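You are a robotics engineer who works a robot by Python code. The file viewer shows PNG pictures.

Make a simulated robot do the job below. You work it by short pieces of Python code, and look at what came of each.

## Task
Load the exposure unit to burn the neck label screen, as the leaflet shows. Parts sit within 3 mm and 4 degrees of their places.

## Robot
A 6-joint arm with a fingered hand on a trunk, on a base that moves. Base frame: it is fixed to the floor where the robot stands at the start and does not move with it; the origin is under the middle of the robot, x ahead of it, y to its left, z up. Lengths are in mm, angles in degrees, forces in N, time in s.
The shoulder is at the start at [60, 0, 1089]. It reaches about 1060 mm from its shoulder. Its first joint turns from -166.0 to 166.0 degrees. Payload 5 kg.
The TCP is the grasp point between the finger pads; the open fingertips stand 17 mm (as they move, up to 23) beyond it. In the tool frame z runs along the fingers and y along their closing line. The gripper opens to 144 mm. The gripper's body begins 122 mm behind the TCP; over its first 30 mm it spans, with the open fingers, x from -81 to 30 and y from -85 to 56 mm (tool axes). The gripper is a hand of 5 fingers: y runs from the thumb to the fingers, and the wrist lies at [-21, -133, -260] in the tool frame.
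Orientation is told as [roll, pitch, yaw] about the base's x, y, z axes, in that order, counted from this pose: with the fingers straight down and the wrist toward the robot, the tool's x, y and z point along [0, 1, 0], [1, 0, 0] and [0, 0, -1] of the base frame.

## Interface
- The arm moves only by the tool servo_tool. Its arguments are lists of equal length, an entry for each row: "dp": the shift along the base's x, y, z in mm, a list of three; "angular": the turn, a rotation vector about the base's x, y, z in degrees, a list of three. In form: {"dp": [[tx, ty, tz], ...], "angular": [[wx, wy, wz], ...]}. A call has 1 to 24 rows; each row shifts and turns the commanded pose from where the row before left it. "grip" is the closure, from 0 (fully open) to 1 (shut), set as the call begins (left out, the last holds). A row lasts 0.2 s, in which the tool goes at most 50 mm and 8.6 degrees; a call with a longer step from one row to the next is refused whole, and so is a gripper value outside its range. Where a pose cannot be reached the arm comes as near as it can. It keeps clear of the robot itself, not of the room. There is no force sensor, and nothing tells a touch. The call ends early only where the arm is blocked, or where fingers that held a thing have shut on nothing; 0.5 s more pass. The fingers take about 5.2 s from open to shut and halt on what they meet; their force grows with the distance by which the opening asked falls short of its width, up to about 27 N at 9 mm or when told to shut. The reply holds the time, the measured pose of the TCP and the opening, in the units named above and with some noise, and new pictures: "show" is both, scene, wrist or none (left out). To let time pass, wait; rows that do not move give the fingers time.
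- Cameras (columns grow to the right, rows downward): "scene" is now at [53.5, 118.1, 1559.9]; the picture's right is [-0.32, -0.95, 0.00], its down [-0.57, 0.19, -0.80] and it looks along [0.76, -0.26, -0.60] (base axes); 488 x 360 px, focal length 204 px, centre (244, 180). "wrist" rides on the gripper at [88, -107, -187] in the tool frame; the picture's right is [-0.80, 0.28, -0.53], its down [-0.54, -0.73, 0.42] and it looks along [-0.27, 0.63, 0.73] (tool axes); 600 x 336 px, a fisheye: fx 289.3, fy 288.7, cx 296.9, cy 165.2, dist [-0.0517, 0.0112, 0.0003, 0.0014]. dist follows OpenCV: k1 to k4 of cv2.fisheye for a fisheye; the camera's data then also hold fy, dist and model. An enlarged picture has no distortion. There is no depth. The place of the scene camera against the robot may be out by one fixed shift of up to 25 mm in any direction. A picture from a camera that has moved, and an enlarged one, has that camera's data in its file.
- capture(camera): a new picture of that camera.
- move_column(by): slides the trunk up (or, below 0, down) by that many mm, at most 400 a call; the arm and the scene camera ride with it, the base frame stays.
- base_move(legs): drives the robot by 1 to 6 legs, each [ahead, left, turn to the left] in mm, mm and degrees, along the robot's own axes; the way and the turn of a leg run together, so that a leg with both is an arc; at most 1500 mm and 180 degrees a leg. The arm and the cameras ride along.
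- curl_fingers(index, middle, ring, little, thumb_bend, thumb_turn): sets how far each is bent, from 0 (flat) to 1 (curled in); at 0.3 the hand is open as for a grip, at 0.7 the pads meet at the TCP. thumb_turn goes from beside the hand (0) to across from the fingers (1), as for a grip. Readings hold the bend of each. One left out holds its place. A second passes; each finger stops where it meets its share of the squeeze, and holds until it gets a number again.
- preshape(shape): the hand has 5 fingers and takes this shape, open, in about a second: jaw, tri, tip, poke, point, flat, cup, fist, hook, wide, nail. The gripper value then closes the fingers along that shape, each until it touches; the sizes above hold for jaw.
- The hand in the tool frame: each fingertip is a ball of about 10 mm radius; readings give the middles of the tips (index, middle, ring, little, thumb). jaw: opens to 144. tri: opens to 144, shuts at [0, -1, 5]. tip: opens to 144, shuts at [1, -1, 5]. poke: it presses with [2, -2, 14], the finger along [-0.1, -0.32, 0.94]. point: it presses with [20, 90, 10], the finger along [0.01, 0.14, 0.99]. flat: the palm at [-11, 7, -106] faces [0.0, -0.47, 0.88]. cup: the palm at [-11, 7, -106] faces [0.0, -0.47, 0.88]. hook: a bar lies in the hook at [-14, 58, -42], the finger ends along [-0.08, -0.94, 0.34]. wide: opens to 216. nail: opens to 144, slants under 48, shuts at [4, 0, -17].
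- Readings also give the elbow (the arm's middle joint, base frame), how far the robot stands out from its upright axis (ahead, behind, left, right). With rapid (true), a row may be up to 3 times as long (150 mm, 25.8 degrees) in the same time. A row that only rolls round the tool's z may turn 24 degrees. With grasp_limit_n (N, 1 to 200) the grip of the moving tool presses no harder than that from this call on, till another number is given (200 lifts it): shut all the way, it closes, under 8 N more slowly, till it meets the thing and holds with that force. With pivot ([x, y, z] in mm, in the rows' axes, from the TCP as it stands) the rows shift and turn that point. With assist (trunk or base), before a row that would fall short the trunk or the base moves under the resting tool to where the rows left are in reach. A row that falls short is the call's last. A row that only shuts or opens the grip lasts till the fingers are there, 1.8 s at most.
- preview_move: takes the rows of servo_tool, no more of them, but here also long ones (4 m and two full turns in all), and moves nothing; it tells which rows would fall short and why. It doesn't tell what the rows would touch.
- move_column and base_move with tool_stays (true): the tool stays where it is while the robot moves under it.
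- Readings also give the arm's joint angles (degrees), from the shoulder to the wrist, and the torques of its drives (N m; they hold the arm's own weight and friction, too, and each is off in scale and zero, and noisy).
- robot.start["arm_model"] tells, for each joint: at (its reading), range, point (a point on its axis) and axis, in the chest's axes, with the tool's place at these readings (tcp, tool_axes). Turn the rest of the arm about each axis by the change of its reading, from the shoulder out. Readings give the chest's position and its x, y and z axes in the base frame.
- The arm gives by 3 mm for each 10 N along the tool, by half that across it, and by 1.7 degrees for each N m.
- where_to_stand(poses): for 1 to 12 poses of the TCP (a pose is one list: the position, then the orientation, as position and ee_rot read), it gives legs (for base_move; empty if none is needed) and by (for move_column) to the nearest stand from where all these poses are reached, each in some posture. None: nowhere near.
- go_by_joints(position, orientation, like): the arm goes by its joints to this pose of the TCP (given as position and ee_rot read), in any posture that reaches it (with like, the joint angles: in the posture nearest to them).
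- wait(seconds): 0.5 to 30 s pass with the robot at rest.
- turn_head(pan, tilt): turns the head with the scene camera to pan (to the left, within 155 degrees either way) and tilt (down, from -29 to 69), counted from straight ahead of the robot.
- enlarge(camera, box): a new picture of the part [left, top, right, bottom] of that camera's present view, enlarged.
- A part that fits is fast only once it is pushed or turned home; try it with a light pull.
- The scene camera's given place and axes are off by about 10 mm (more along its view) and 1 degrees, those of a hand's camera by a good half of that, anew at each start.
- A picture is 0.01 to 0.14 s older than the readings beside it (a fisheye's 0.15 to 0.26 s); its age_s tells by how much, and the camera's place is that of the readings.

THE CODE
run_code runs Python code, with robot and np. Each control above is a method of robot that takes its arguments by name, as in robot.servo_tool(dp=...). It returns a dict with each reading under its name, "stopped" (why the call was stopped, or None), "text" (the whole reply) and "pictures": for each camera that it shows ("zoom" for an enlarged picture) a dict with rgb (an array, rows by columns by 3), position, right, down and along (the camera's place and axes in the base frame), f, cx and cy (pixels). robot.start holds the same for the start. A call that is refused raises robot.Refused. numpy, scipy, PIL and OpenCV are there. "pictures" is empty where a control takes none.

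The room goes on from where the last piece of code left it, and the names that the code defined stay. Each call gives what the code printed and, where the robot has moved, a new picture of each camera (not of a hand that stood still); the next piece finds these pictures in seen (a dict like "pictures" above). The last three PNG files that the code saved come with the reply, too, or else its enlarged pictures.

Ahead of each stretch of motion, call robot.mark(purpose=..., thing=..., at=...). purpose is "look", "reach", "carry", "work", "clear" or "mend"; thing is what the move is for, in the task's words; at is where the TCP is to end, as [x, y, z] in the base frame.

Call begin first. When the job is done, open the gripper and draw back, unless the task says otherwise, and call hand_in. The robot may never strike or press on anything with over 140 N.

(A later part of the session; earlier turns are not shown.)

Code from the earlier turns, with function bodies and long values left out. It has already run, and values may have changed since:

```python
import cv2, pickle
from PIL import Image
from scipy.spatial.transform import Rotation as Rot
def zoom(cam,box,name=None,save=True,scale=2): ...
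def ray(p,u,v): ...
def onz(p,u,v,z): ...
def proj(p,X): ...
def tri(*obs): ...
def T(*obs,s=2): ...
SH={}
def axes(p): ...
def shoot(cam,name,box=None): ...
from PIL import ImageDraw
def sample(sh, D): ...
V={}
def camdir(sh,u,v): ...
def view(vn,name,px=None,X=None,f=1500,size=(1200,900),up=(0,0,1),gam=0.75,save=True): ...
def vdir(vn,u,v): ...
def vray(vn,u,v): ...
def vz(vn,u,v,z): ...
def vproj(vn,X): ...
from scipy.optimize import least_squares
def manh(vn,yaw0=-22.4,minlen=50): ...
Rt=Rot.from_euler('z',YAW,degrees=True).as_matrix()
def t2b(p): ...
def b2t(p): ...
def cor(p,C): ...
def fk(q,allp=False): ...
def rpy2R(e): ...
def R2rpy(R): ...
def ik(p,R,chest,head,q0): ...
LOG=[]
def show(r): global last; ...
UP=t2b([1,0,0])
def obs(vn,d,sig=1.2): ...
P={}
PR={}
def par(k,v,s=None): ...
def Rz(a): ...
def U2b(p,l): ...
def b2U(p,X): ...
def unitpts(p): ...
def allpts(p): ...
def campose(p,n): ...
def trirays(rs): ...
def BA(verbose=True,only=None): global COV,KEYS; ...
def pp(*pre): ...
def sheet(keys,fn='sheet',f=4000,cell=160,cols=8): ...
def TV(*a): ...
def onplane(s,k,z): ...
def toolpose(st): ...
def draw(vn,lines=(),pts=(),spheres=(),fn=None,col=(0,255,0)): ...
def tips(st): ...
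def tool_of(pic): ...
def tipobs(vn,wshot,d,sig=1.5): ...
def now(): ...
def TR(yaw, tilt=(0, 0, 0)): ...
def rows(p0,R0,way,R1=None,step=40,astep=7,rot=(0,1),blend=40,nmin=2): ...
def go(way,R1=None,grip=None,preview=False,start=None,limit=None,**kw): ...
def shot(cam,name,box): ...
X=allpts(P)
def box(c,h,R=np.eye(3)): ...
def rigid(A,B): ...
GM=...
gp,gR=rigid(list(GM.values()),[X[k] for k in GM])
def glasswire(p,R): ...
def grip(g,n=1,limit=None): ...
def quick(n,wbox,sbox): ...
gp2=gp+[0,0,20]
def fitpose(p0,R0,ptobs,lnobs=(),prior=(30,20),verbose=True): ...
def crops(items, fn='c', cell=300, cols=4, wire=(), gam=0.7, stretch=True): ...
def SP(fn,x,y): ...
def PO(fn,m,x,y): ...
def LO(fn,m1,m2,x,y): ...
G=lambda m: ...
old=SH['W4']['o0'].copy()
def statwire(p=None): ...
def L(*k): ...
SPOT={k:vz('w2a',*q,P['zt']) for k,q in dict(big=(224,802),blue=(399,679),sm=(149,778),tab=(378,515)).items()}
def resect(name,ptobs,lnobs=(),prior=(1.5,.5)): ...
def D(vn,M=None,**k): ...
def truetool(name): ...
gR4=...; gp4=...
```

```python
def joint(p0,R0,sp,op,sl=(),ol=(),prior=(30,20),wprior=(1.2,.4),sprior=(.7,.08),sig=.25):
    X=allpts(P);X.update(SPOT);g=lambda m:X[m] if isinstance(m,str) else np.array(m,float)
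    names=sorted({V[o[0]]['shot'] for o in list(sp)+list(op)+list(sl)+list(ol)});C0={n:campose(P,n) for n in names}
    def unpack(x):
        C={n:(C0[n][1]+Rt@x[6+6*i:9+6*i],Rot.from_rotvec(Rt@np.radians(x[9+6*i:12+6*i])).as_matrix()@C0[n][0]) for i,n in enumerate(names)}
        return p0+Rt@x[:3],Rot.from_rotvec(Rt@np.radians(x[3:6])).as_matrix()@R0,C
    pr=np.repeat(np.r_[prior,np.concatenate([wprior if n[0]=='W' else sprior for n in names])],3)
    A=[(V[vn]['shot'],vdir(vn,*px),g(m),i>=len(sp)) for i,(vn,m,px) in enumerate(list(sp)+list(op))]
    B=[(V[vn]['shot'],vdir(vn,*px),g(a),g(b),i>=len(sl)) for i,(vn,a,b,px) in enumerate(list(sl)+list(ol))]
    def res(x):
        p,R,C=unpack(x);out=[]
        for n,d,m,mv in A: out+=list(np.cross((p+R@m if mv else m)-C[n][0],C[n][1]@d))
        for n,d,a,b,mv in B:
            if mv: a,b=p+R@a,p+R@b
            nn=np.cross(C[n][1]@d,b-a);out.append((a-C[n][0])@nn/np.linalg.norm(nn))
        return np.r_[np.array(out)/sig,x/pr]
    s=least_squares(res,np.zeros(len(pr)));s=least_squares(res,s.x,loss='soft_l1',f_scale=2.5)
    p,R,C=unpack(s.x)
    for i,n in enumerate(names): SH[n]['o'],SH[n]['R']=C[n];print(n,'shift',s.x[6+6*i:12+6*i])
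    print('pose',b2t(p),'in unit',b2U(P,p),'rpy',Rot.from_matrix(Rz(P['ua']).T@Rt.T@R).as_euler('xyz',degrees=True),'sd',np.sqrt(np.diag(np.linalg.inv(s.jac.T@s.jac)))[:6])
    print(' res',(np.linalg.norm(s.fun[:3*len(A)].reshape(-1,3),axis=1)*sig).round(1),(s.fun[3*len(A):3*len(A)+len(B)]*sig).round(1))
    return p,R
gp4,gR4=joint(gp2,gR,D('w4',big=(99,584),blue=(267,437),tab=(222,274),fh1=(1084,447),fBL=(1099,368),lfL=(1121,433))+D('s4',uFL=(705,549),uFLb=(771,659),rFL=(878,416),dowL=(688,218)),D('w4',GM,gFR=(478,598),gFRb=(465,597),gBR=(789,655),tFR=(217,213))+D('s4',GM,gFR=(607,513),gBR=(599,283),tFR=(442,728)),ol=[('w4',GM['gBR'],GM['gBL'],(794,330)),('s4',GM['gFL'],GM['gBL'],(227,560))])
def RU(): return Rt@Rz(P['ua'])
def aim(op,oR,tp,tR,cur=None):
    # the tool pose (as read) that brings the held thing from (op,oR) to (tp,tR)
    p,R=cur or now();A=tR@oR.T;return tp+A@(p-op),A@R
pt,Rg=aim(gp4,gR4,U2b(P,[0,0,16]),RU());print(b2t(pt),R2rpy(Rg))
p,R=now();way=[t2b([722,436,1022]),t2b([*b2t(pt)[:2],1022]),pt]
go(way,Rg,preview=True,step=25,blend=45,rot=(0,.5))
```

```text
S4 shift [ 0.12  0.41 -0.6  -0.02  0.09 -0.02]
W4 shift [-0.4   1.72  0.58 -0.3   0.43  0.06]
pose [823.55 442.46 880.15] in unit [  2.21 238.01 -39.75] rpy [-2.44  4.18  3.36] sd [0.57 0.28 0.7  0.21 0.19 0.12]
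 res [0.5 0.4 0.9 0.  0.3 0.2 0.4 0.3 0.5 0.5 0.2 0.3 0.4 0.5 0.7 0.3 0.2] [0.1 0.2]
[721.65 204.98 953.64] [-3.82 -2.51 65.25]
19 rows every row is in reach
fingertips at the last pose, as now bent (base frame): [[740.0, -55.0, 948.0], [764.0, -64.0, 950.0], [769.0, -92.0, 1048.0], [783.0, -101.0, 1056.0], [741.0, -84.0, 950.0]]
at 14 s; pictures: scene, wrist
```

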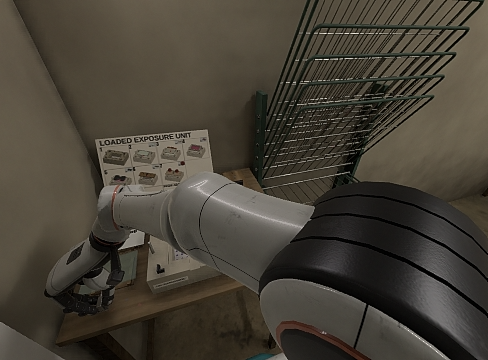

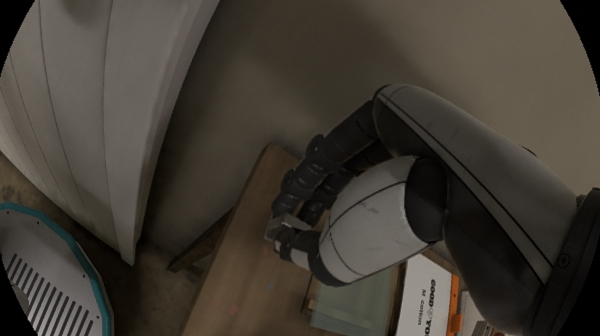

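```python
way[-1]=pt+[0,0,3]
go(way,Rg,step=25,blend=45,rot=(0,.5))
quick('5',[220,130,470,336],[130,200,280,320])
g5=U2b(P,[0,0,19])
view('w5','W5',px=(335,245),f=1400,size=(1300,1000),up=None,gam=.65);draw('w5',pts=[g5+RU()@GM[k] for k in GM]+[X[k] for k in unitpts(P)])
view('s5','S5',X=U2b(P,[-40,0,0]),f=2400,size=(1300,1000),up=UP,gam=.65);_=draw('s5',pts=[g5+RU()@GM[k] for k in GM]+[X[k] for k in unitpts(P)])
```

```text
stop None t 18.7 pos [748.8, -72.1, 957.6] tab [723.5 206.1 957.6] rot [-4.0, -2.5, 65.6] w 7.2 tri
  q [1.3, -20.1, 0.0, 129.9, 18.3, 83.6, -128.1] tq [0.17, -10.75, 0.44, -15.79, 2.6, 1.13, -0.01] chest [343.4, -66.3, 968.1] base [345.2, -65.1, -20.9]
  tips [[12.5, 11.2, 4.0], [-13.2, 12.7, 4.5], [-35.2, -5.7, -92.6], [-51.2, -8.1, -100.0], [-0.1, -14.9, 3.7]] bend [0.69, 0.69, 1.0, 1.0, 0.67, 1.0]
  cam-derived [722.74 205.58 955.45] err [ 1.09  0.6  -1.19] rot err [-0.06  0.03  0.27]
at 19 s; pictures: scene, wrist, w5.png, s5.png
```

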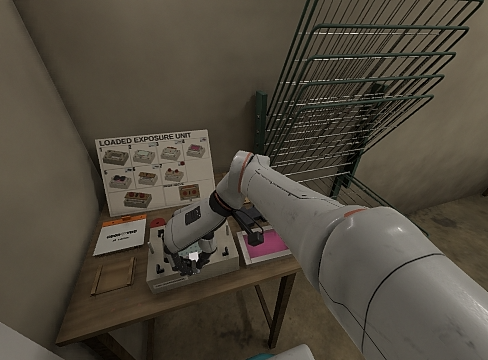

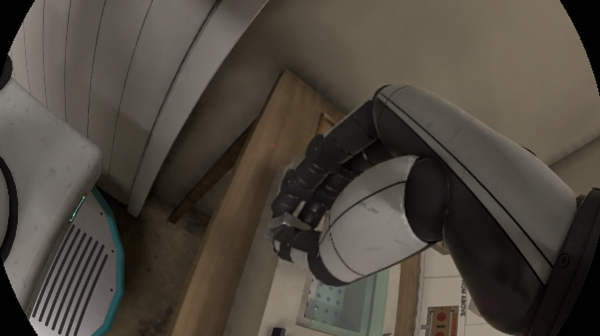

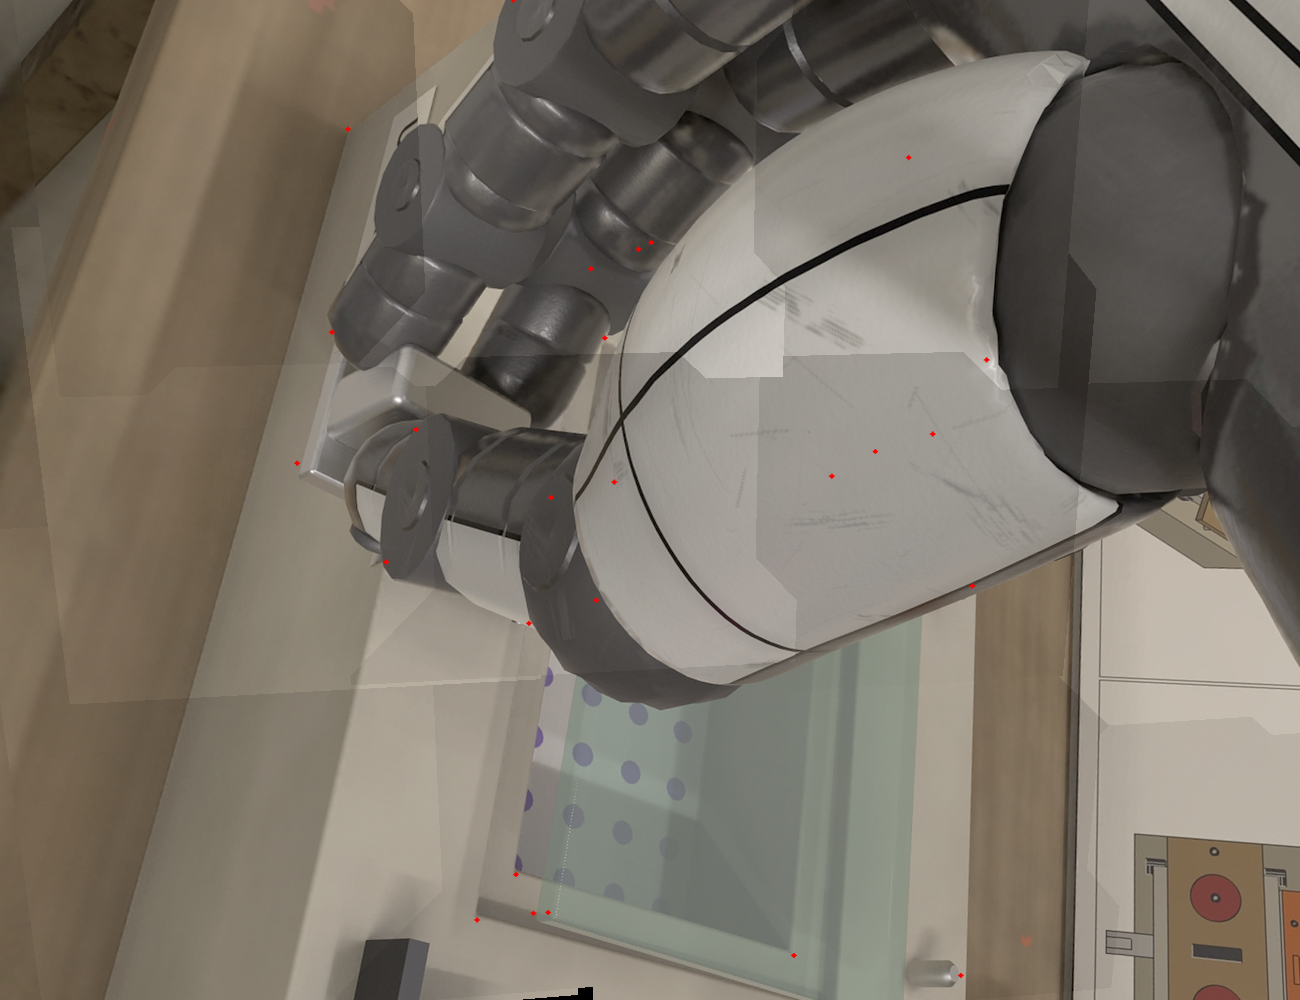

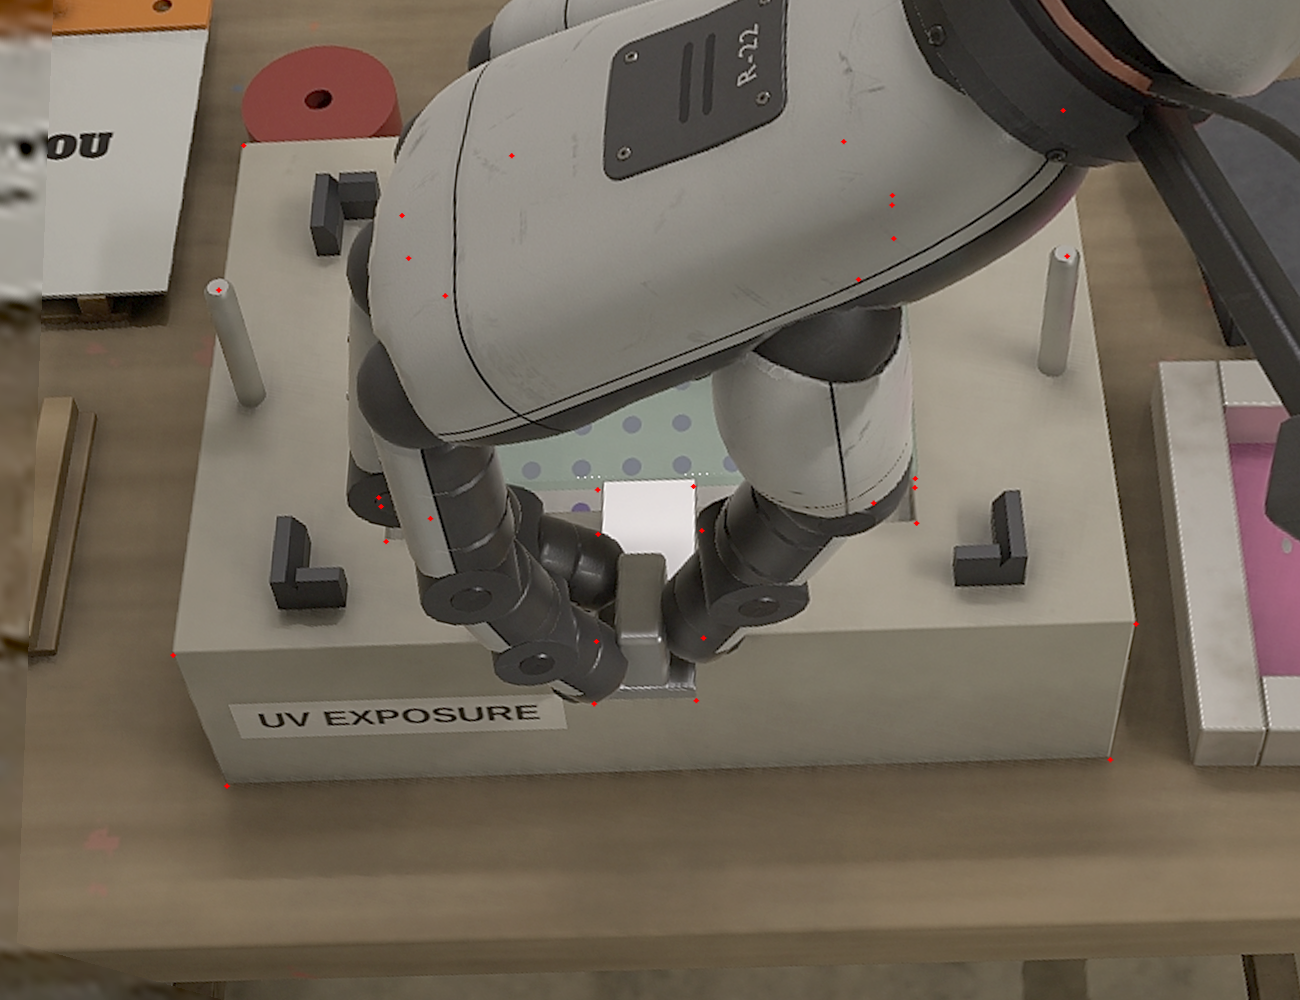

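```python
GM.update(gtL=(-50,12,0),gtR=(-50,-12,0),tFL=(-114,12,0),tFR=(-114,-12,0))
for k in ('gFL','gFR','gBL','gBR','gFRb','gBRb','gFLb'): GM[k]=(np.sign(GM[k][0])*49.85,np.sign(GM[k][1])*69.8,GM[k][2])
sp=D('w5',uFLb=(349,130),rFR=(476,917),wFR=(515,871),wBR=(790,950),pinR=(957,973))+D('s5',uFL=(174,653),uFR=(1137,621),uBL=(243,143),uFLb=(227,782),uFRb=(1111,757),dowL=(217,287),dowR=(1067,254),rFR=(917,520),rFL=(385,539))
sl=[('w5','uBL','uBR',(975,620)),('w5','uBL','uBR',(967,900)),('w5','uFL','uFR',(312,850))]
op=D('w5',GM,gFR=(555,917),gFRb=(539,918),tFR=(303,474))+D('s5',GM,gtL=(604,481),gtR=(695,479),tFR=(696,688))
ol=[('w5',GM['gBR'],GM['gBL'],(921,630)),('w5',GM['gBR'],GM['gBL'],(908,930))]
gp5,gR5=joint(g5,RU(),sp,op,sl,ol)
def glasswire(p,R): return box(p+R@[0,0,-2],[49.85,69.8,2],R)+box(p+R@[-82,0,-2],[32,12,2],R)
G=lambda m:gp5+gR5@np.array(m,float)
its=[('W5',G(GM[k]),3500,k) for k in('gFR','gBR','tFR')]+[('W5',X['rBR'],3500,'rBR')]+[('S5',G(GM[k]),7000,k) for k in('gFR','gtL','gtR','tFR')]+[('W5',X[k],3500,k) for k in('rFR','wBR','pinR','sFR')]
crops(its)
```

```text
S5 shift [-0.05 -0.13 -0.37  0.01  0.05 -0.  ]
W5 shift [-0.47 -0.42  1.72 -0.09 -0.01 -0.01]
pose [823.8  203.2  937.54] in unit [ 2.49 -1.26 17.64] rpy [-0.9  -0.02 -0.28] sd [0.63 0.32 0.69 0.41 0.23 0.25]
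 res [0.5 0.4 0.4 0.5 0.3 0.4 0.2 0.1 0.4 0.2 0.3 0.3 0.1 0.2 0.4 0.2 1.1 0.4
 0.1 0.2] [-0.3 -0.2 -1.  -0.1  0.3]
at 19 s; pictures: c.png
```

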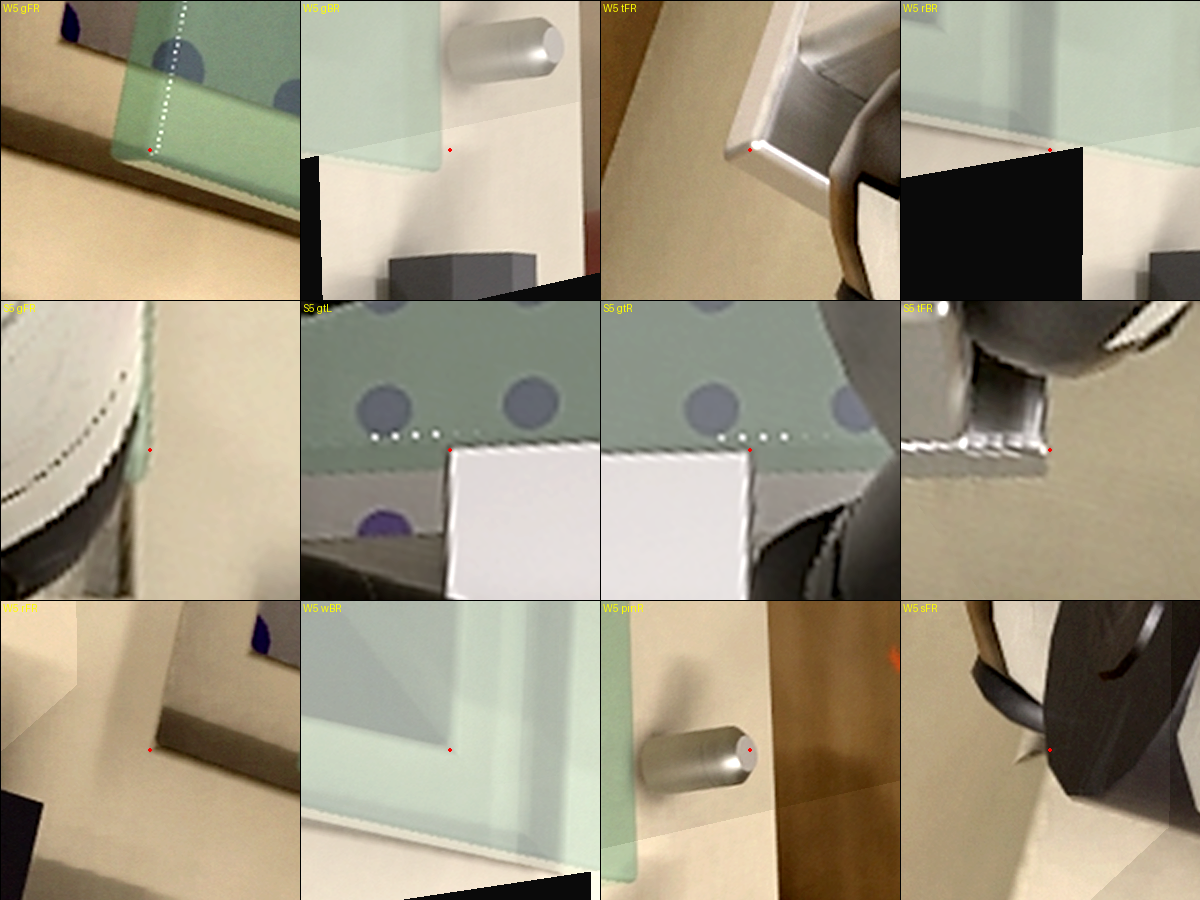

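```python
GM.update(gtL=(-50,12,-1),gtR=(-50,-12,-1),tFL=(-114,12,-1),tFR=(-114,-12,-1),tFRb=(-114,-12,-5))
for k in ('gFRb','gBRb','gFLb'): GM[k]=GM[k][:2]+(-4.8,)
sp=D('w5',uFLb=(349,130),wFR=(515,871))+[PO('c','rFR',156,746),PO('c','wBR',448,745),PO('c','pinR',746,751)]+D('s5',uFL=(174,653),uFR=(1137,621),uBL=(243,143),uFLb=(227,782),uFRb=(1111,757),dowL=(217,287),dowR=(1067,254),rFR=(917,520),rFL=(385,539))
sl=[('w5','uBL','uBR',(975,620)),('w5','uBL','uBR',(967,900)),LO('c','rBL','rBR',1056,60),LO('c','rFR','rBR',290,795),LO('c','uFL','uFR',1014,850)]
op=[PO('c',GM[k],*q) for k,q in dict(gFR=(156,156),gFRb=(111,157),gBR=(441,173),tFR=(753,146),tFRb=(723,156)).items()]+[PO('c',GM[k],*q) for k,q in dict(gFRb=(151,480),gtL=(449,450),gtR=(751,451),tFR=(1048,449),tFRb=(1048,473)).items()]
ol=[('w5',GM['gBR'],GM['gBL'],(921,630)),LO('c',GM['gFLb'],GM['gFRb'],330,475),LO('c',GM['gFLb'],GM['gFRb'],800,472),LO('c',GM['gFL'],GM['gFR'],400,438),LO('c',GM['gFL'],GM['gFR'],183,10),LO('c',GM['gBR'],GM['gFR'],155,330)]
gp5,gR5=joint(g5,RU(),sp,op,sl,ol)
for k in('gFR','gBR','gFL','gBL','tFR'): print(k,b2U(P,gp5+gR5@GM[k]))
for l in LOG[-5:]:
    if 'cam' in l: print(b2t(np.array(l['position'])-l['cam'][0]))
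```

```text
S5 shift [ 0.05 -0.18 -0.33  0.02  0.06 -0.01]
W5 shift [-0.86 -0.79  1.28 -0.06 -0.13  0.05]
pose [824.25 202.15 937.68] in unit [ 2.94 -2.31 17.77] rpy [-1.    0.44 -1.  ] sd [0.43 0.17 0.49 0.26 0.18 0.13]
 res [0.4 0.3 0.5 0.5 0.3 0.4 0.3 0.1 0.4 0.2 0.3 0.3 0.2 0.2 0.3 0.2 0.6 0.4
 0.4 0.1 0.6 0.3 0.3 0.1] [-0.1 -0.1  0.4  0.1 -0.7  0.   0.2  0.1  0.4  0.3 -0.2]
gFR [-48.1  -71.22  19.38]
gBR [ 51.58 -72.95  18.62]
gFL [-45.7   68.34  16.93]
gBL [53.99 66.6  16.17]
tFR [-111.25  -12.34   17.85]
[-0.65  0.57 -0.35]
[-0.99  0.06 -0.2 ]
[-0.98  0.12 -0.16]
[-0.5   2.   -0.37]
[0.74 0.51 2.15]
at 19 s; pictures: none, as the robot has not moved
```

```python
g6=U2b(P,[0,0,8]);pt,Rg=aim(gp5,gR5,g6,RU())
go([pt],Rg,step=5)
quick('6',[250,190,430,336],[135,225,250,310])
def gl_sheet(n,g,R):
    G=lambda m:g+R@np.array(m,float);w,s='W'+n,'S'+n
    crops([(w,G(GM[k]),3000,k) for k in('gFR','gBR','tFR')]+[(w,X[k],3000,k) for k in('rFR','wBR','pinR','sFR')]+[(s,G(GM[k]),6000,k) for k in('gFR','gFL')]+[(s,G((-50,0,0)),4500,'gt'),(s,G(GM['tFR']),6000,'tFR')]+[(s,X[k],6000,k) for k in('uFL','uFR','dowL','dowR')],cell=260,cols=5)
gl_sheet('6',g6,RU())
```

```text
stop None t 20.1 pos [744.7, -70.7, 947.5] tab [719.2 205.9 947.5] rot [-4.5, -3.7, 66.1] w 7.2 tri
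  q [2.2, -20.5, 0.0, 132.1, 20.0, 83.0, -130.7] tq [0.2, -9.61, 0.35, -15.34, 2.61, 1.34, -0.05] chest [343.4, -66.3, 968.1] base [345.2, -65.1, -20.9]
  tips [[12.5, 11.2, 4.0], [-13.2, 12.7, 4.5], [-35.2, -5.7, -92.6], [-51.2, -8.1, -100.0], [-0.1, -14.9, 3.7]] bend [0.69, 0.69, 1.0, 1.0, 0.67, 1.0]
  cam-derived [718.59 204.17 947.41] err [-1.04 -1.65  2.48] rot err [ 0.13 -0.13 -0.39]
at 20 s; pictures: scene, wrist, c.png
```

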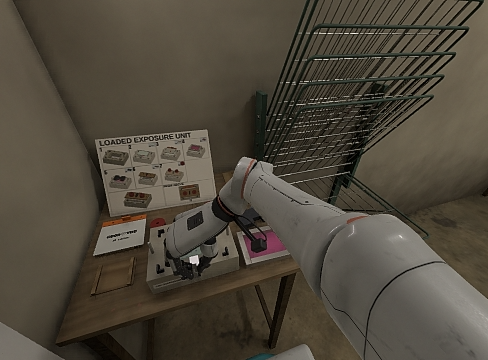

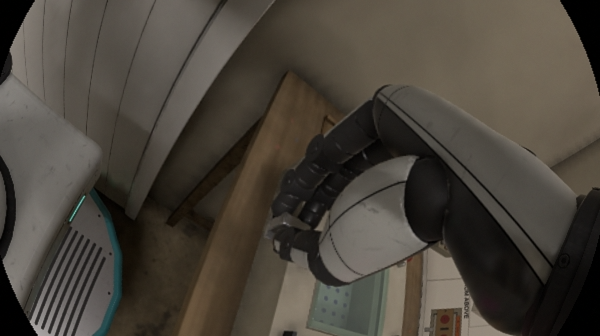

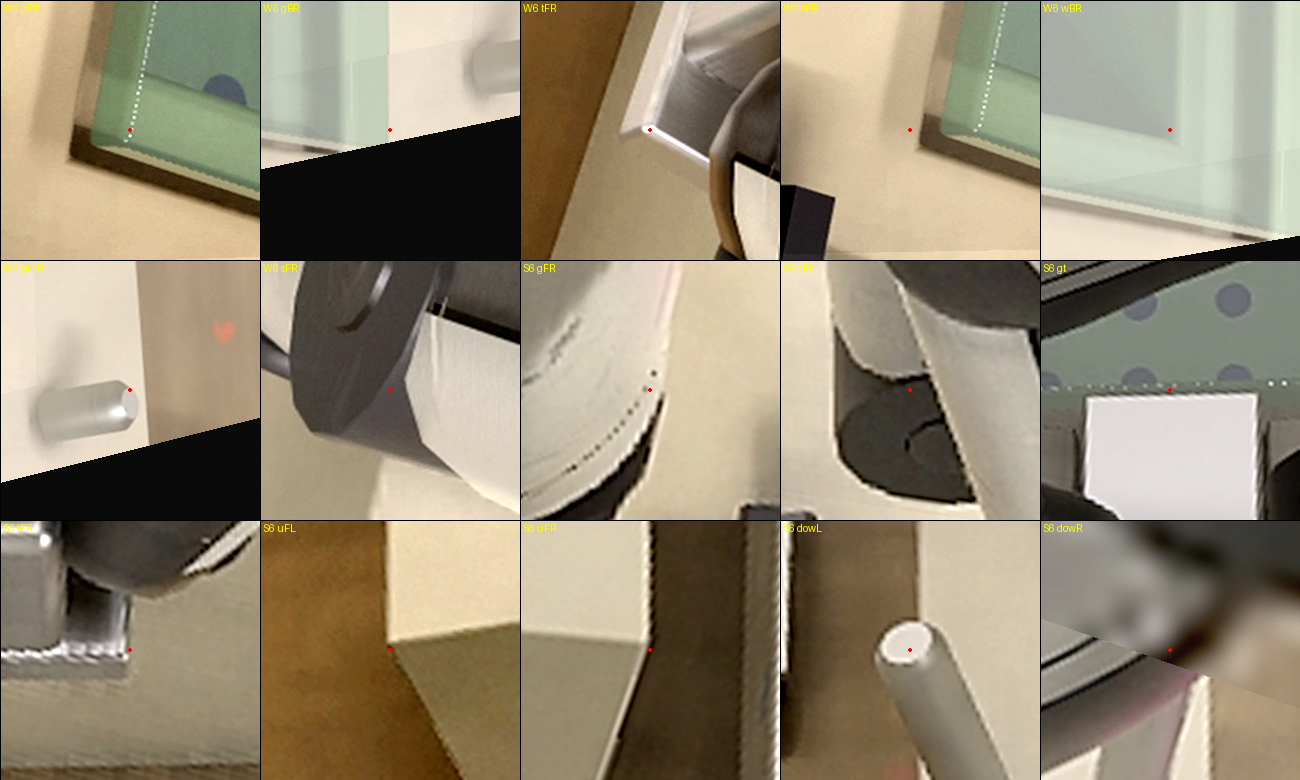

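```python
sp=[PO('c',k,*q) for k,q in dict(rFR=(918,150),wBR=(1178,141),pinR=(130,404),uFL=(389,643),uFR=(649,643),dowL=(908,643),sBL=(1076,427),sBR=(1270,420)).items()]
sl=[LO('c','rBL','rBR',345,60),LO('c','rFR','rBR',250,215),LO('c','uBL','uBR',139,280),LO('c','uFLb','uFRb',556,240)]
op=[PO('c',GM[k],*q) for k,q in dict(gFR=(128,142),gFRb=(89,143),tFR=(647,129),tFRb=(620,138)).items()]+[PO('c',GM[k],*q) for k,q in dict(gtL=(1088,396),gtR=(1257,393),tFR=(129,654),tFRb=(128,676)).items()]
ol=[LO('c',GM['gBR'],GM['gBL'],388,60),LO('c',GM['gBR'],GM['gFR'],1200,219),LO('c',GM['gFL'],GM['gFR'],1280,384),LO('c',GM['gFL'],GM['gFR'],1060,388),LO('c',GM['gFL'],GM['gFR'],153,10)]
gp6,gR6=joint(g6,RU(),sp,op,sl,ol,prior=(2,.6))
for k in('gFR','gBR','gFL','gBL','tFR'): print(k,b2U(P,gp6+gR6@GM[k]))
```

```text
S6 shift [-0.13  0.02 -0.12 -0.01  0.04  0.01]
W6 shift [-1.18  0.29 -0.2   0.23 -0.01  0.04]
pose [819.   203.52 929.82] in unit [-2.31 -0.94  9.92] rpy [ 0.22  0.23 -0.53] sd [0.48 0.21 0.63 0.35 0.22 0.14]
 res [0.3 0.3 0.8 0.1 0.2 0.1 0.2 0.2 0.2 0.1 0.2 0.2 0.1 0.2 0.2 0.3] [0.4 0.  0.1 0.  0.2 0.2 0.3 0.5 0.2]
gFR [-52.8  -70.28   9.85]
gBR [ 46.9  -71.19   9.45]
gFL [-51.51  69.32  10.39]
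gBL [48.18 68.4   9.99]
tFR [-116.42  -11.89    9.33]
at 20 s; pictures: none, as the robot has not moved
```

```python
from scipy.ndimage import gaussian_filter1d
par('uw',125,.05)
for n in ('W0','W1','W2'):
    for i in range(3): PR[f'{n}.r{i}']=(0,.12);PR[f'{n}.t{i}']=(0,.8)
BA(False);BA();pp('');pp('wrist','scene');X=allpts(P)
SPOT={k:vz('w2a',*q,P['zt']) for k,q in dict(big=(224,802),blue=(399,679),sm=(149,778),tab=(378,515)).items()}
for k in ('gFL','gFR','gBL','gBR','gFRb','gBRb','gFLb'): GM[k]=(np.sign(GM[k][0])*50,np.sign(GM[k][1])*70,GM[k][2])
quick('6',[225,130,470,336],[100,200,280,320])
view('w6','W6',px=(335,250),f=1500,size=(1300,1150),up=None,gam=.8)
view('s6','S6',X=U2b(P,[-40,0,0]),f=2700,size=(1300,900),up=UP,gam=.8)
```

```text
cost 45.1 n 207 worst [(2.1, 'W0', 'sFL'), (1.8, 'S2', 'sBL'), (1.7, 'S0', 'gFL'), (1.6, 'S1', 'cFR'), (1.5, 'W1', 'sBR'), (1.5, 'W1', 'sBL')]
ux=822.23±0.73, uy=204.46±0.52, uz=918.24±1.03, ua=-0.01±0.12, zt=848.66±1.09, uf=-84.91±0.17, ub=99.91±0.24, uw=124.99±0.05, rl=50.86±0.12, rw=71.06±0.12, sw=13.89±0.11, wl=40.10±0.13, ww=60.33±0.13, rd=5.03±0.29, dw=112.30±0.19, dh=46.75±0.36, px=78.96±0.42, pl=40.29±0.30, pr=-57.79±0.26, ph=12.06±0.90
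wrist.r0=-0.39±0.12, wrist.t0=1.08±0.78, wrist.r1=0.02±0.10, wrist.t1=0.43±0.81, wrist.r2=0.24±0.11, wrist.t2=1.08±1.11, scene.r0=0.99±0.07, scene.t0=8.80±1.16, scene.r1=-0.57±0.11, scene.t1=-5.29±1.07, scene.r2=-0.70±0.08, scene.t2=4.38±1.12
at 20 s; pictures: w6.png, s6.png
```

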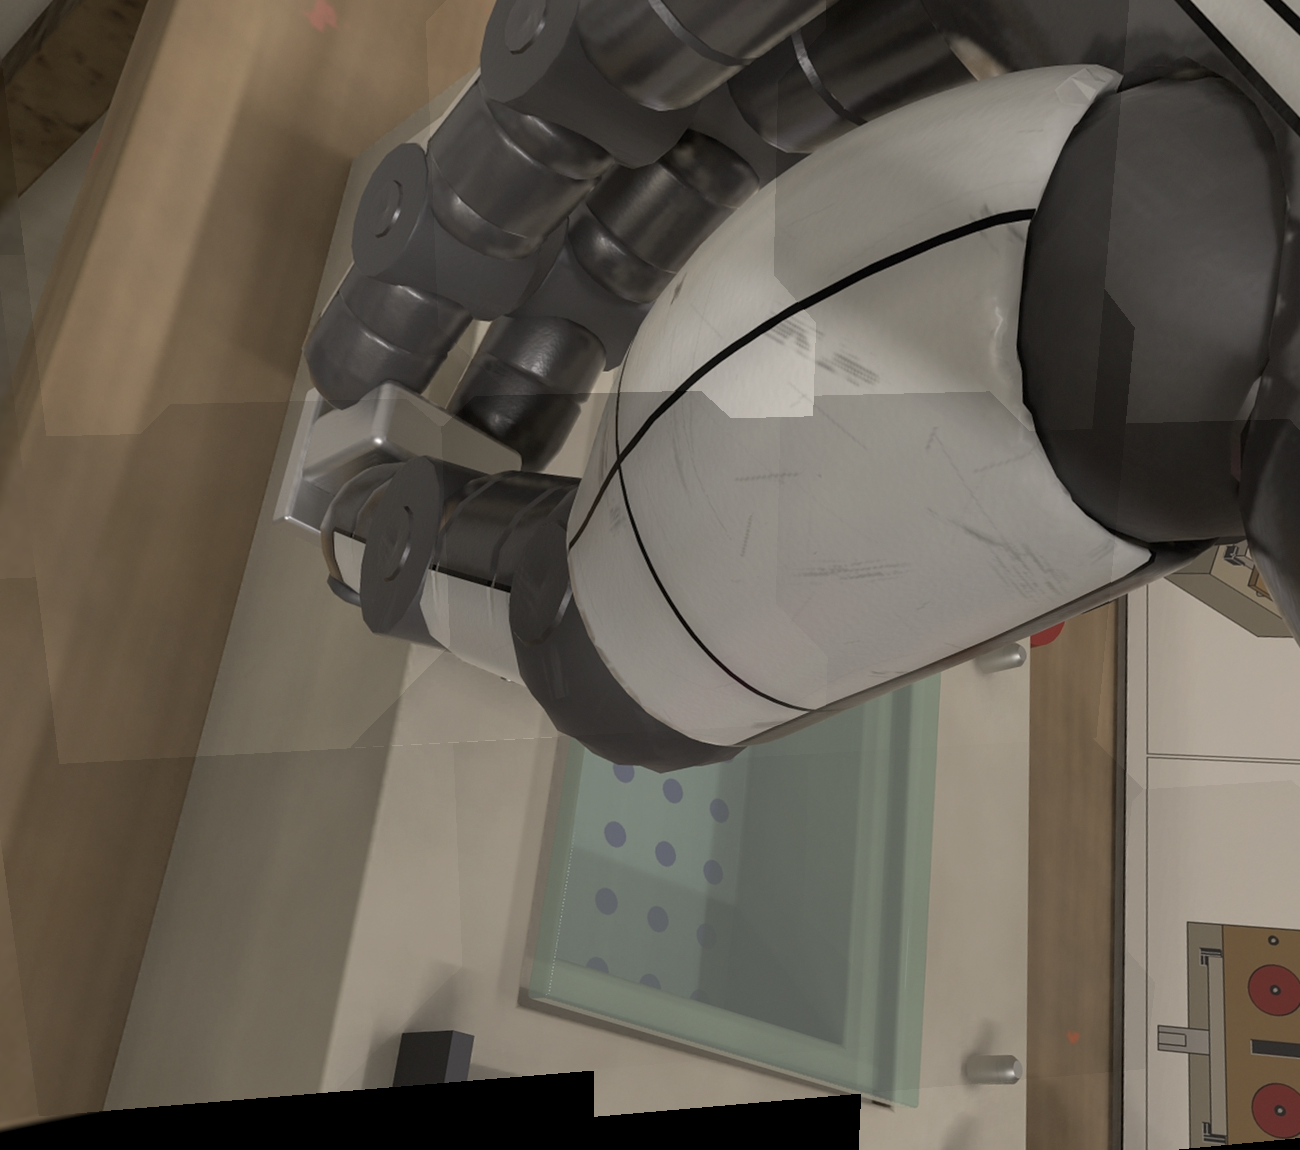

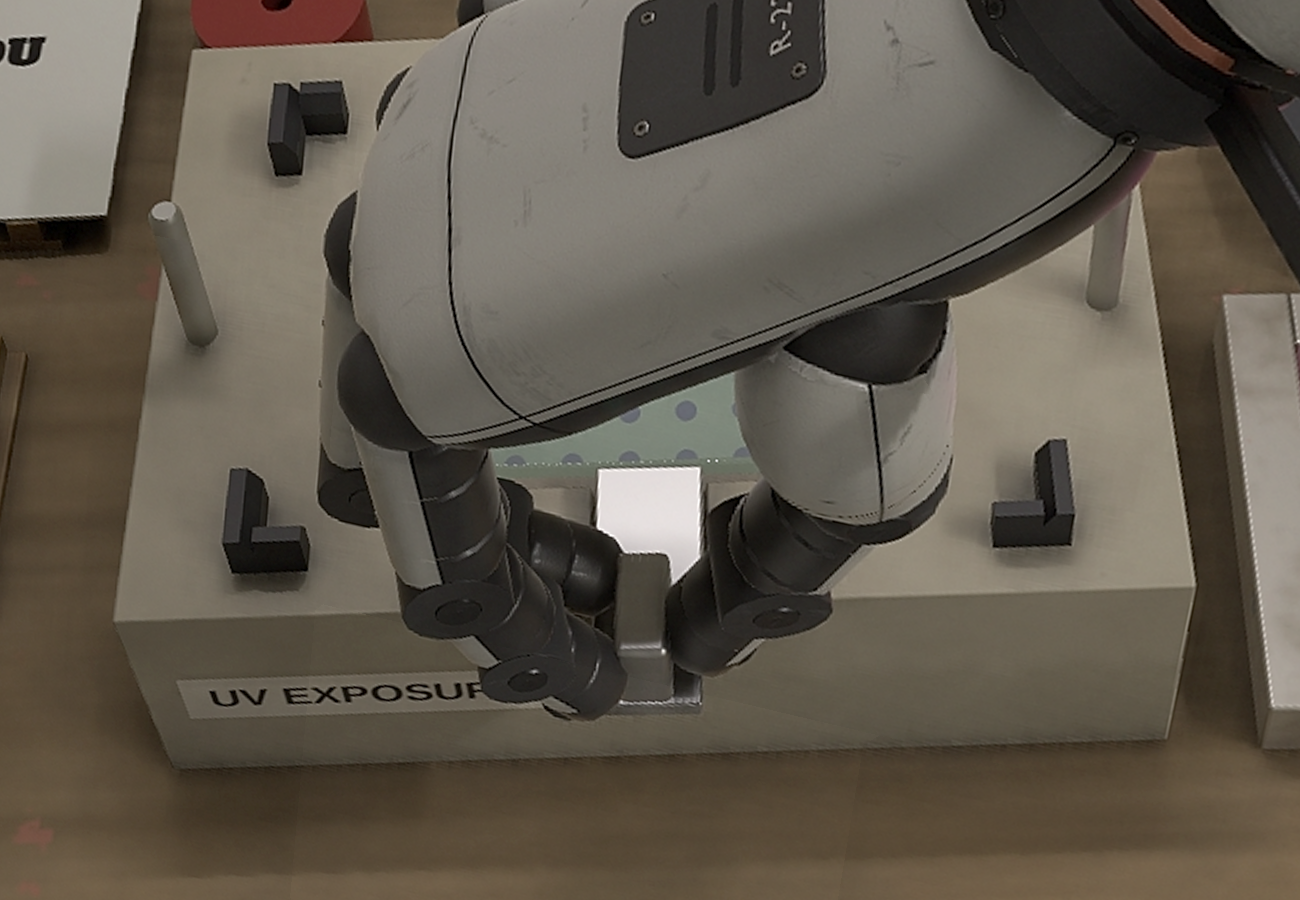

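```python
def snap(vn,a,b,tol=3.5,parts=2):
    im=V[vn]['rgb'].astype('f4');a=np.array(a,float);b=np.array(b,float);out=[]
    for it in range(2):
        d=(b-a)/np.linalg.norm(b-a);n=np.array([-d[1],d[0]]);off=np.arange(-tol-4,tol+4.01,.25);out=[];ts=[]
        for j in range(parts):
            t=np.linspace(j/parts,(j+1)/parts,max(8,int(np.linalg.norm(b-a)/parts)))
            Q=a+t[:,None,None]*(b-a)+off[None,:,None]*n
            pr=cv2.remap(im,(Q[...,0]-.5).astype('f4'),(Q[...,1]-.5).astype('f4'),cv2.INTER_LINEAR).mean(0)
            g=np.linalg.norm(gaussian_filter1d(pr,3,axis=0,order=1),axis=1);g[np.abs(off)>(tol if it==0 else 1.5)]=0
            k=g.argmax();dk=0
            if g[k-1]>0 and g[k+1]>0: dk=.5*(g[k-1]-g[k+1])/(g[k-1]-2*g[k]+g[k+1]-1e-9)
            out.append(a+t.mean()*(b-a)+(off[k]+.25*dk)*n);ts.append(t.mean())
        if parts>1:
            c=np.polyfit(ts,out,1);a,b=c[1],c[0]+c[1]
        else: break
    return [tuple(o) for o in out]
def E(vn,m1,m2,a,b,**k): return [(vn,m1,m2,q) for q in snap(vn,a,b,**k)]
UB=lambda *l:U2b(P,l)
sp=D('w6',pinL=(1022,655),pinR=(1017,1070),uFLb=(354,160),wBR=(843,1044))+D('s6',uFL=(114,623),uFR=(1196,584),uBL=(191,49),dowL=(163,211),uFLb=(176,768),uFRb=(1167,739))
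sl=E('w6','uBL','uBR',(1030,680),(1026,1130))+E('w6','uFL','uFR',(408,670),(322,1080))+E('w6','rFL','rFR',(560,745),(519,990))+E('w6','rFR','rBR',(530,1008),(850,1096),tol=2)+E('w6','rBL','rBR',(911,700),(893,1080))+E('s6','uFL','uFR',(120,623),(395,613))+E('s6','uFL','uFR',(840,597),(1190,584))
op=D('w6',GM,gBR=(917,1107),tFR=(285,517))+D('s6',GM,gtL=(599,469),gtR=(701,467),tFR=(702,702))
ol=E('w6',GM['gBR'],GM['gBL'],(941,690),(918,1090))+E('w6',GM['gFRb'],GM['gFLb'],(572,745),(531,985))+E('w6',GM['gFR'],GM['gBR'],(555,1003),(850,1087),tol=2)+[('w6',GM['gFR'],GM['gFL'],(549,993)),('s6',GM['gFR'],GM['gFL'],(520,465)),('s6',GM['gFR'],GM['gFL'],(715,461))]
for o in sl+ol: print(np.round(o[3],1),end=' ')
gp6,gR6=joint(g6,RU(),sp,op,sl,ol,prior=(4,.6))
for k in('gFR','gBR','gFL','gBL','tFR'): print(k,b2U(P,gp6+gR6@GM[k]))
```

```text
[1028.9  792.5] [1027.  1017.5] [385.2 772.2] [343.3 977.4] [546.9 805.8] [527.8 928.5] [ 609.4 1032.1] [ 769.4 1076.1] [907.7 795.1] [899.4 985.1] [188.7 619.1] [326.2 614.4] [927.6 595.6] [1102.6  589.9] [935. 790.] [924.6 990. ] [559.3 804.6] [539.2 924.7] [ 629. 1023.] [ 776.  1066.8] [549 993] [520 465] [715 461] S6 shift [-0.17 -0.14  0.05  0.02  0.07 -0.04]
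W6 shift [-1.71  0.49 -0.35  0.02 -0.1   0.01]
pose [818.74 203.43 929.49] in unit [-3.49 -1.03 11.25] rpy [ 0.55  0.29 -0.26] sd [0.54 0.18 0.61 0.29 0.2  0.14]
 res [0.7 0.5 0.1 0.7 0.3 0.4 0.2 0.3 0.6 0.2 0.4 0.5 0.2 0.4 0.3] [ 0.1  0.2 -0.   0.1 -0.1 -0.1 -0.   0.1  0.3  0.4  0.1  0.1 -0.2 -0.2
 -0.1  0.  -0.2 -0.2 -0.1 -0.2 -0.4 -0.6 -0.3]
gFR [-53.82 -70.8   10.83]
gBR [ 46.18 -71.26  10.32]
gFL [-53.16  69.19  12.17]
gBL [46.83 68.73 11.66]
tFR [-117.55  -12.5    10.71]
at 20 s; pictures: none, as the robot has not moved
```

```python
def rel(dps,angs=None,grip=None,pivot=None,limit=None):
    a=dict(dp=t2b(dps).tolist(),angular=t2b(angs if angs is not None else np.zeros((len(dps),3))).tolist())
    if grip is not None: a['grip']=grip
    if limit is not None: a['grasp_limit_n']=limit
    if pivot is not None: a['pivot']=t2b(pivot).tolist()
    r=show(robot.servo_tool(**a));LOG[-1]['cam']=now();print('  cam-derived',b2t(LOG[-1]['cam'][0]));return r
rel([[1.6,.3,-1.5],[1.1,.1,-1.5],[0,0,-2],[0,0,-2],[0,0,-1.5]],[[-.2,-.1,.2],[-.1,0,.15],[0,0,0],[0,0,0],[0,0,0]])
quick('7',[225,130,470,336],[135,225,250,310])
view('w7','W7',px=(335,250),f=1500,size=(1300,1150),up=None,gam=.8)
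view('s7','S7',X=U2b(P,[-40,0,0]),f=2700,size=(1300,900),up=UP,gam=.8)
```

```text
stop None t 21.3 pos [747.2, -69.3, 938.2] tab [721.  208.1 938.2] rot [-4.5, -3.5, 66.8] w 7.2 tri
  q [2.0, -19.4, 0.0, 132.4, 20.7, 81.8, -131.6] tq [0.87, -10.19, 0.47, -16.26, 2.72, 0.77, -0.16] chest [343.2, -66.3, 968.1] base [345.2, -65.1, -20.9]
  tips [[12.5, 11.2, 4.0], [-13.2, 12.7, 4.5], [-35.2, -5.7, -92.6], [-51.2, -8.1, -100.0], [-0.1, -14.9, 3.7]] bend [0.69, 0.69, 1.0, 1.0, 0.67, 1.0]
  cam-derived [722.62 204.21 939.38]
at 21 s; pictures: scene, wrist, w7.png, s7.png
```

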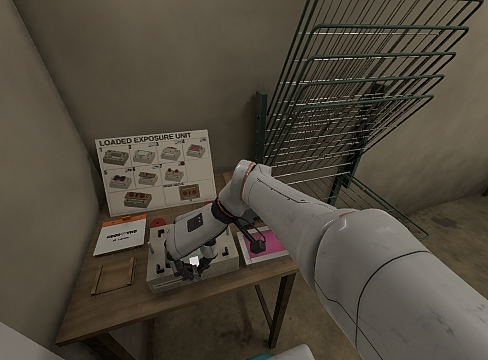

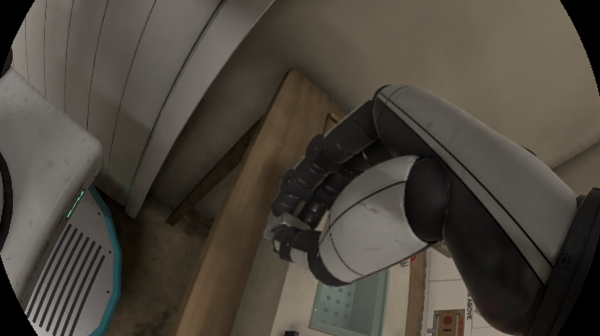

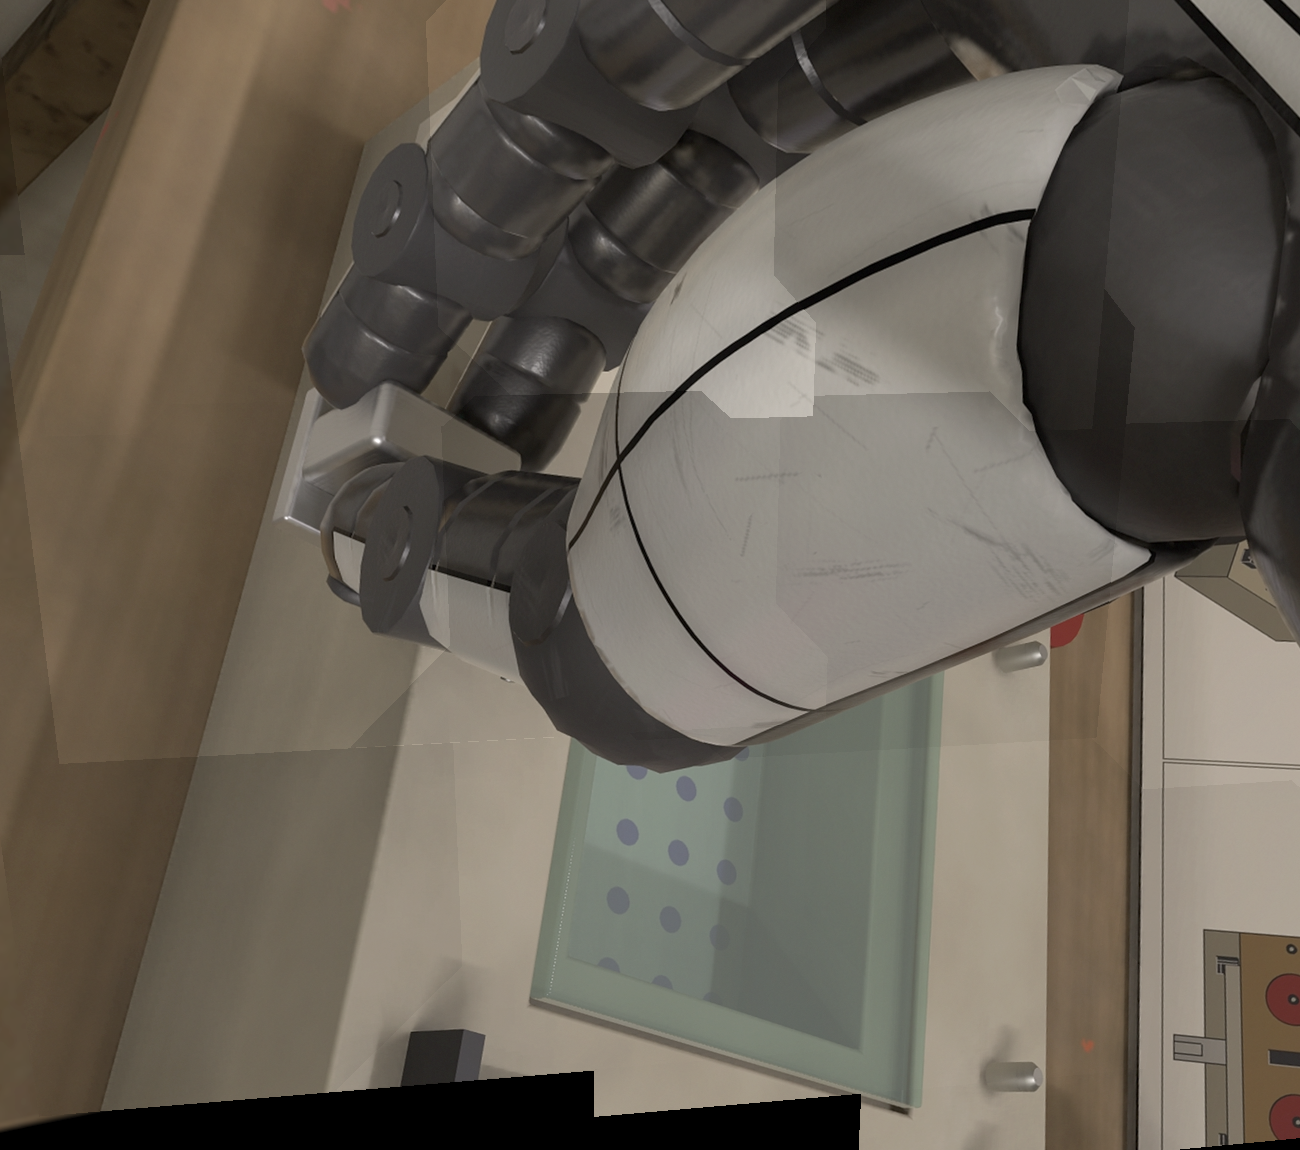

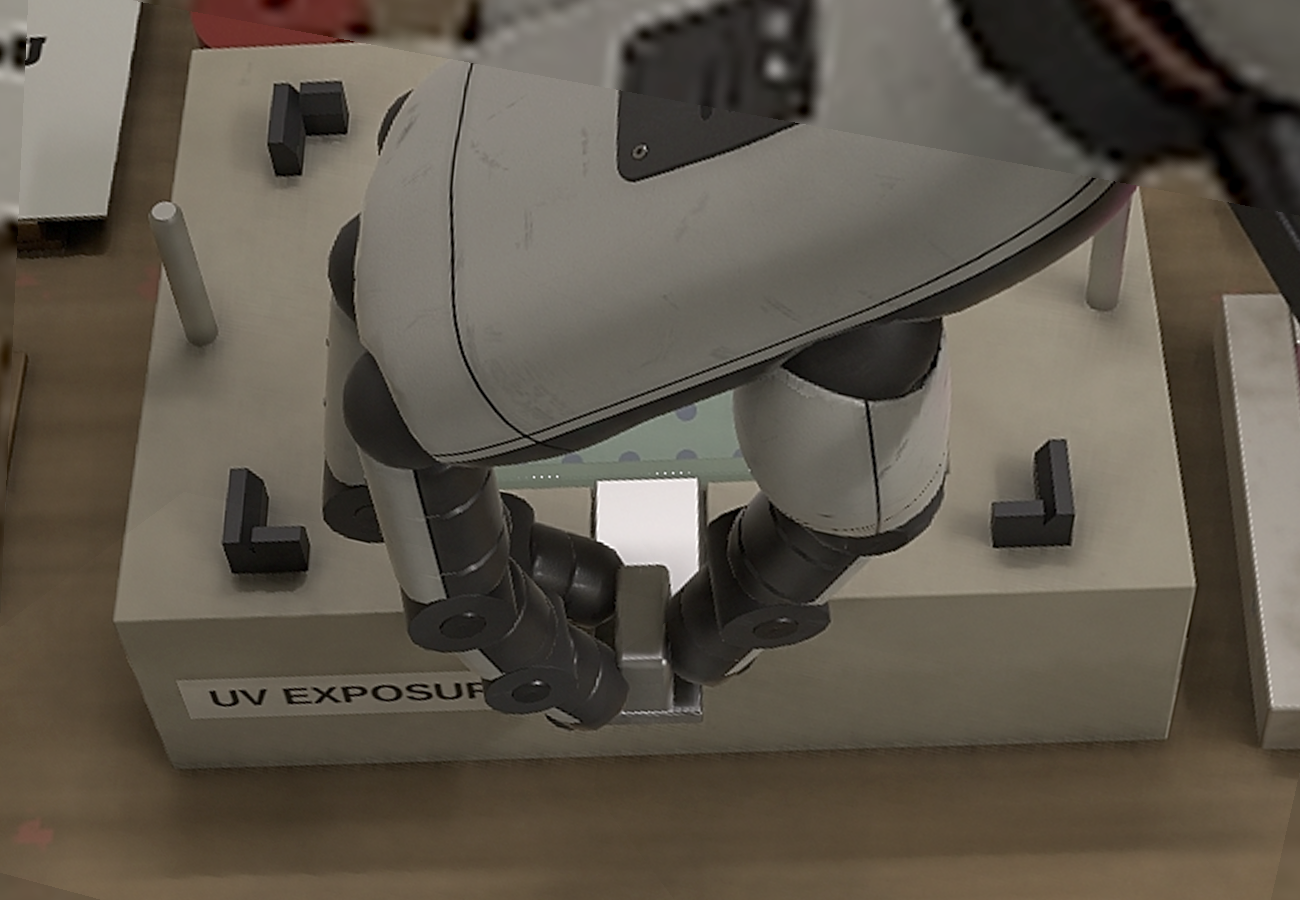

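```python
sp=D('w7',pinL=(1043,653),pinR=(1038,1077),uFLb=(366,143),wBR=(861,1051),wFR=(567,958))+D('s7',uFL=(114,623),uFR=(1196,584),uBL=(191,49),dowL=(163,211),uFLb=(176,768),uFRb=(1167,739))
sl=E('w7','uBL','uBR',(1050,680),(1046,1130))+E('w7','uFL','uFR',(415,670),(328,1080))+E('w7','rFR','rBR',(540,1007),(850,1097),tol=2)+E('w7','rBL','rBR',(932,700),(913,1080))+E('s7','uFL','uFR',(120,623),(395,613))+E('s7','uFL','uFR',(840,597),(1190,584))
op=D('w7',GM,gBR=(920,1107),tFR=(285,517))+D('s7',GM,gtL=(597,481),gtR=(698,478),tFR=(703,712))
ol=E('w7',GM['gBR'],GM['gBL'],(944,690),(921,1090))+E('w7',GM['gFR'],GM['gBR'],(555,1003),(850,1087),tol=2)+[('w7',GM['gFR'],GM['gFL'],(550,993)),('s7',GM['gFR'],GM['gFL'],(540,477)),('s7',GM['gFR'],GM['gFL'],(680,473))]
gp7,gR7=joint(UB(0,0,3),RU(),sp,op,sl,ol,prior=(4,.6))
for k in('gFR','gBR','gFL','gBL','tFR'): print(k,b2U(P,gp7+gR7@GM[k]))
crops([('W7',UB(-50,-70,0),6000,'FR'),('W7',UB(50,-70,0),6000,'BR'),('S7',UB(-55,0,0),7000,'tab')],cell=420)
```

```text
S7 shift [-0.04 -0.12  0.05  0.02  0.07 -0.03]
W7 shift [-3.1   0.77 -0.48  0.1  -0.17  0.09]
pose [820.79 204.8  922.81] in unit [-1.44  0.34  4.57] rpy [ 0.47 -0.25  0.3 ] sd [0.51 0.18 0.58 0.32 0.21 0.13]
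 res [0.7 0.5 0.1 0.4 0.2 0.3 0.5 0.2 0.3 0.6 0.1 0.4 0.1 0.4 0.5 0.4] [ 0.1  0.2 -0.2 -0.1  0.1  0.2  0.1  0.3  0.1  0.1 -0.1 -0.2 -0.2 -0.1
 -0.7 -0.  -0.8 -0.4 -0.2]
gFR [-51.06 -69.92   3.77]
gBR [ 48.93 -69.39   4.2 ]
gFL [-51.81  70.07   4.93]
gBL [48.18 70.6   5.36]
tFR [-115.37  -12.26    2.98]
at 21 s; pictures: c.png
```

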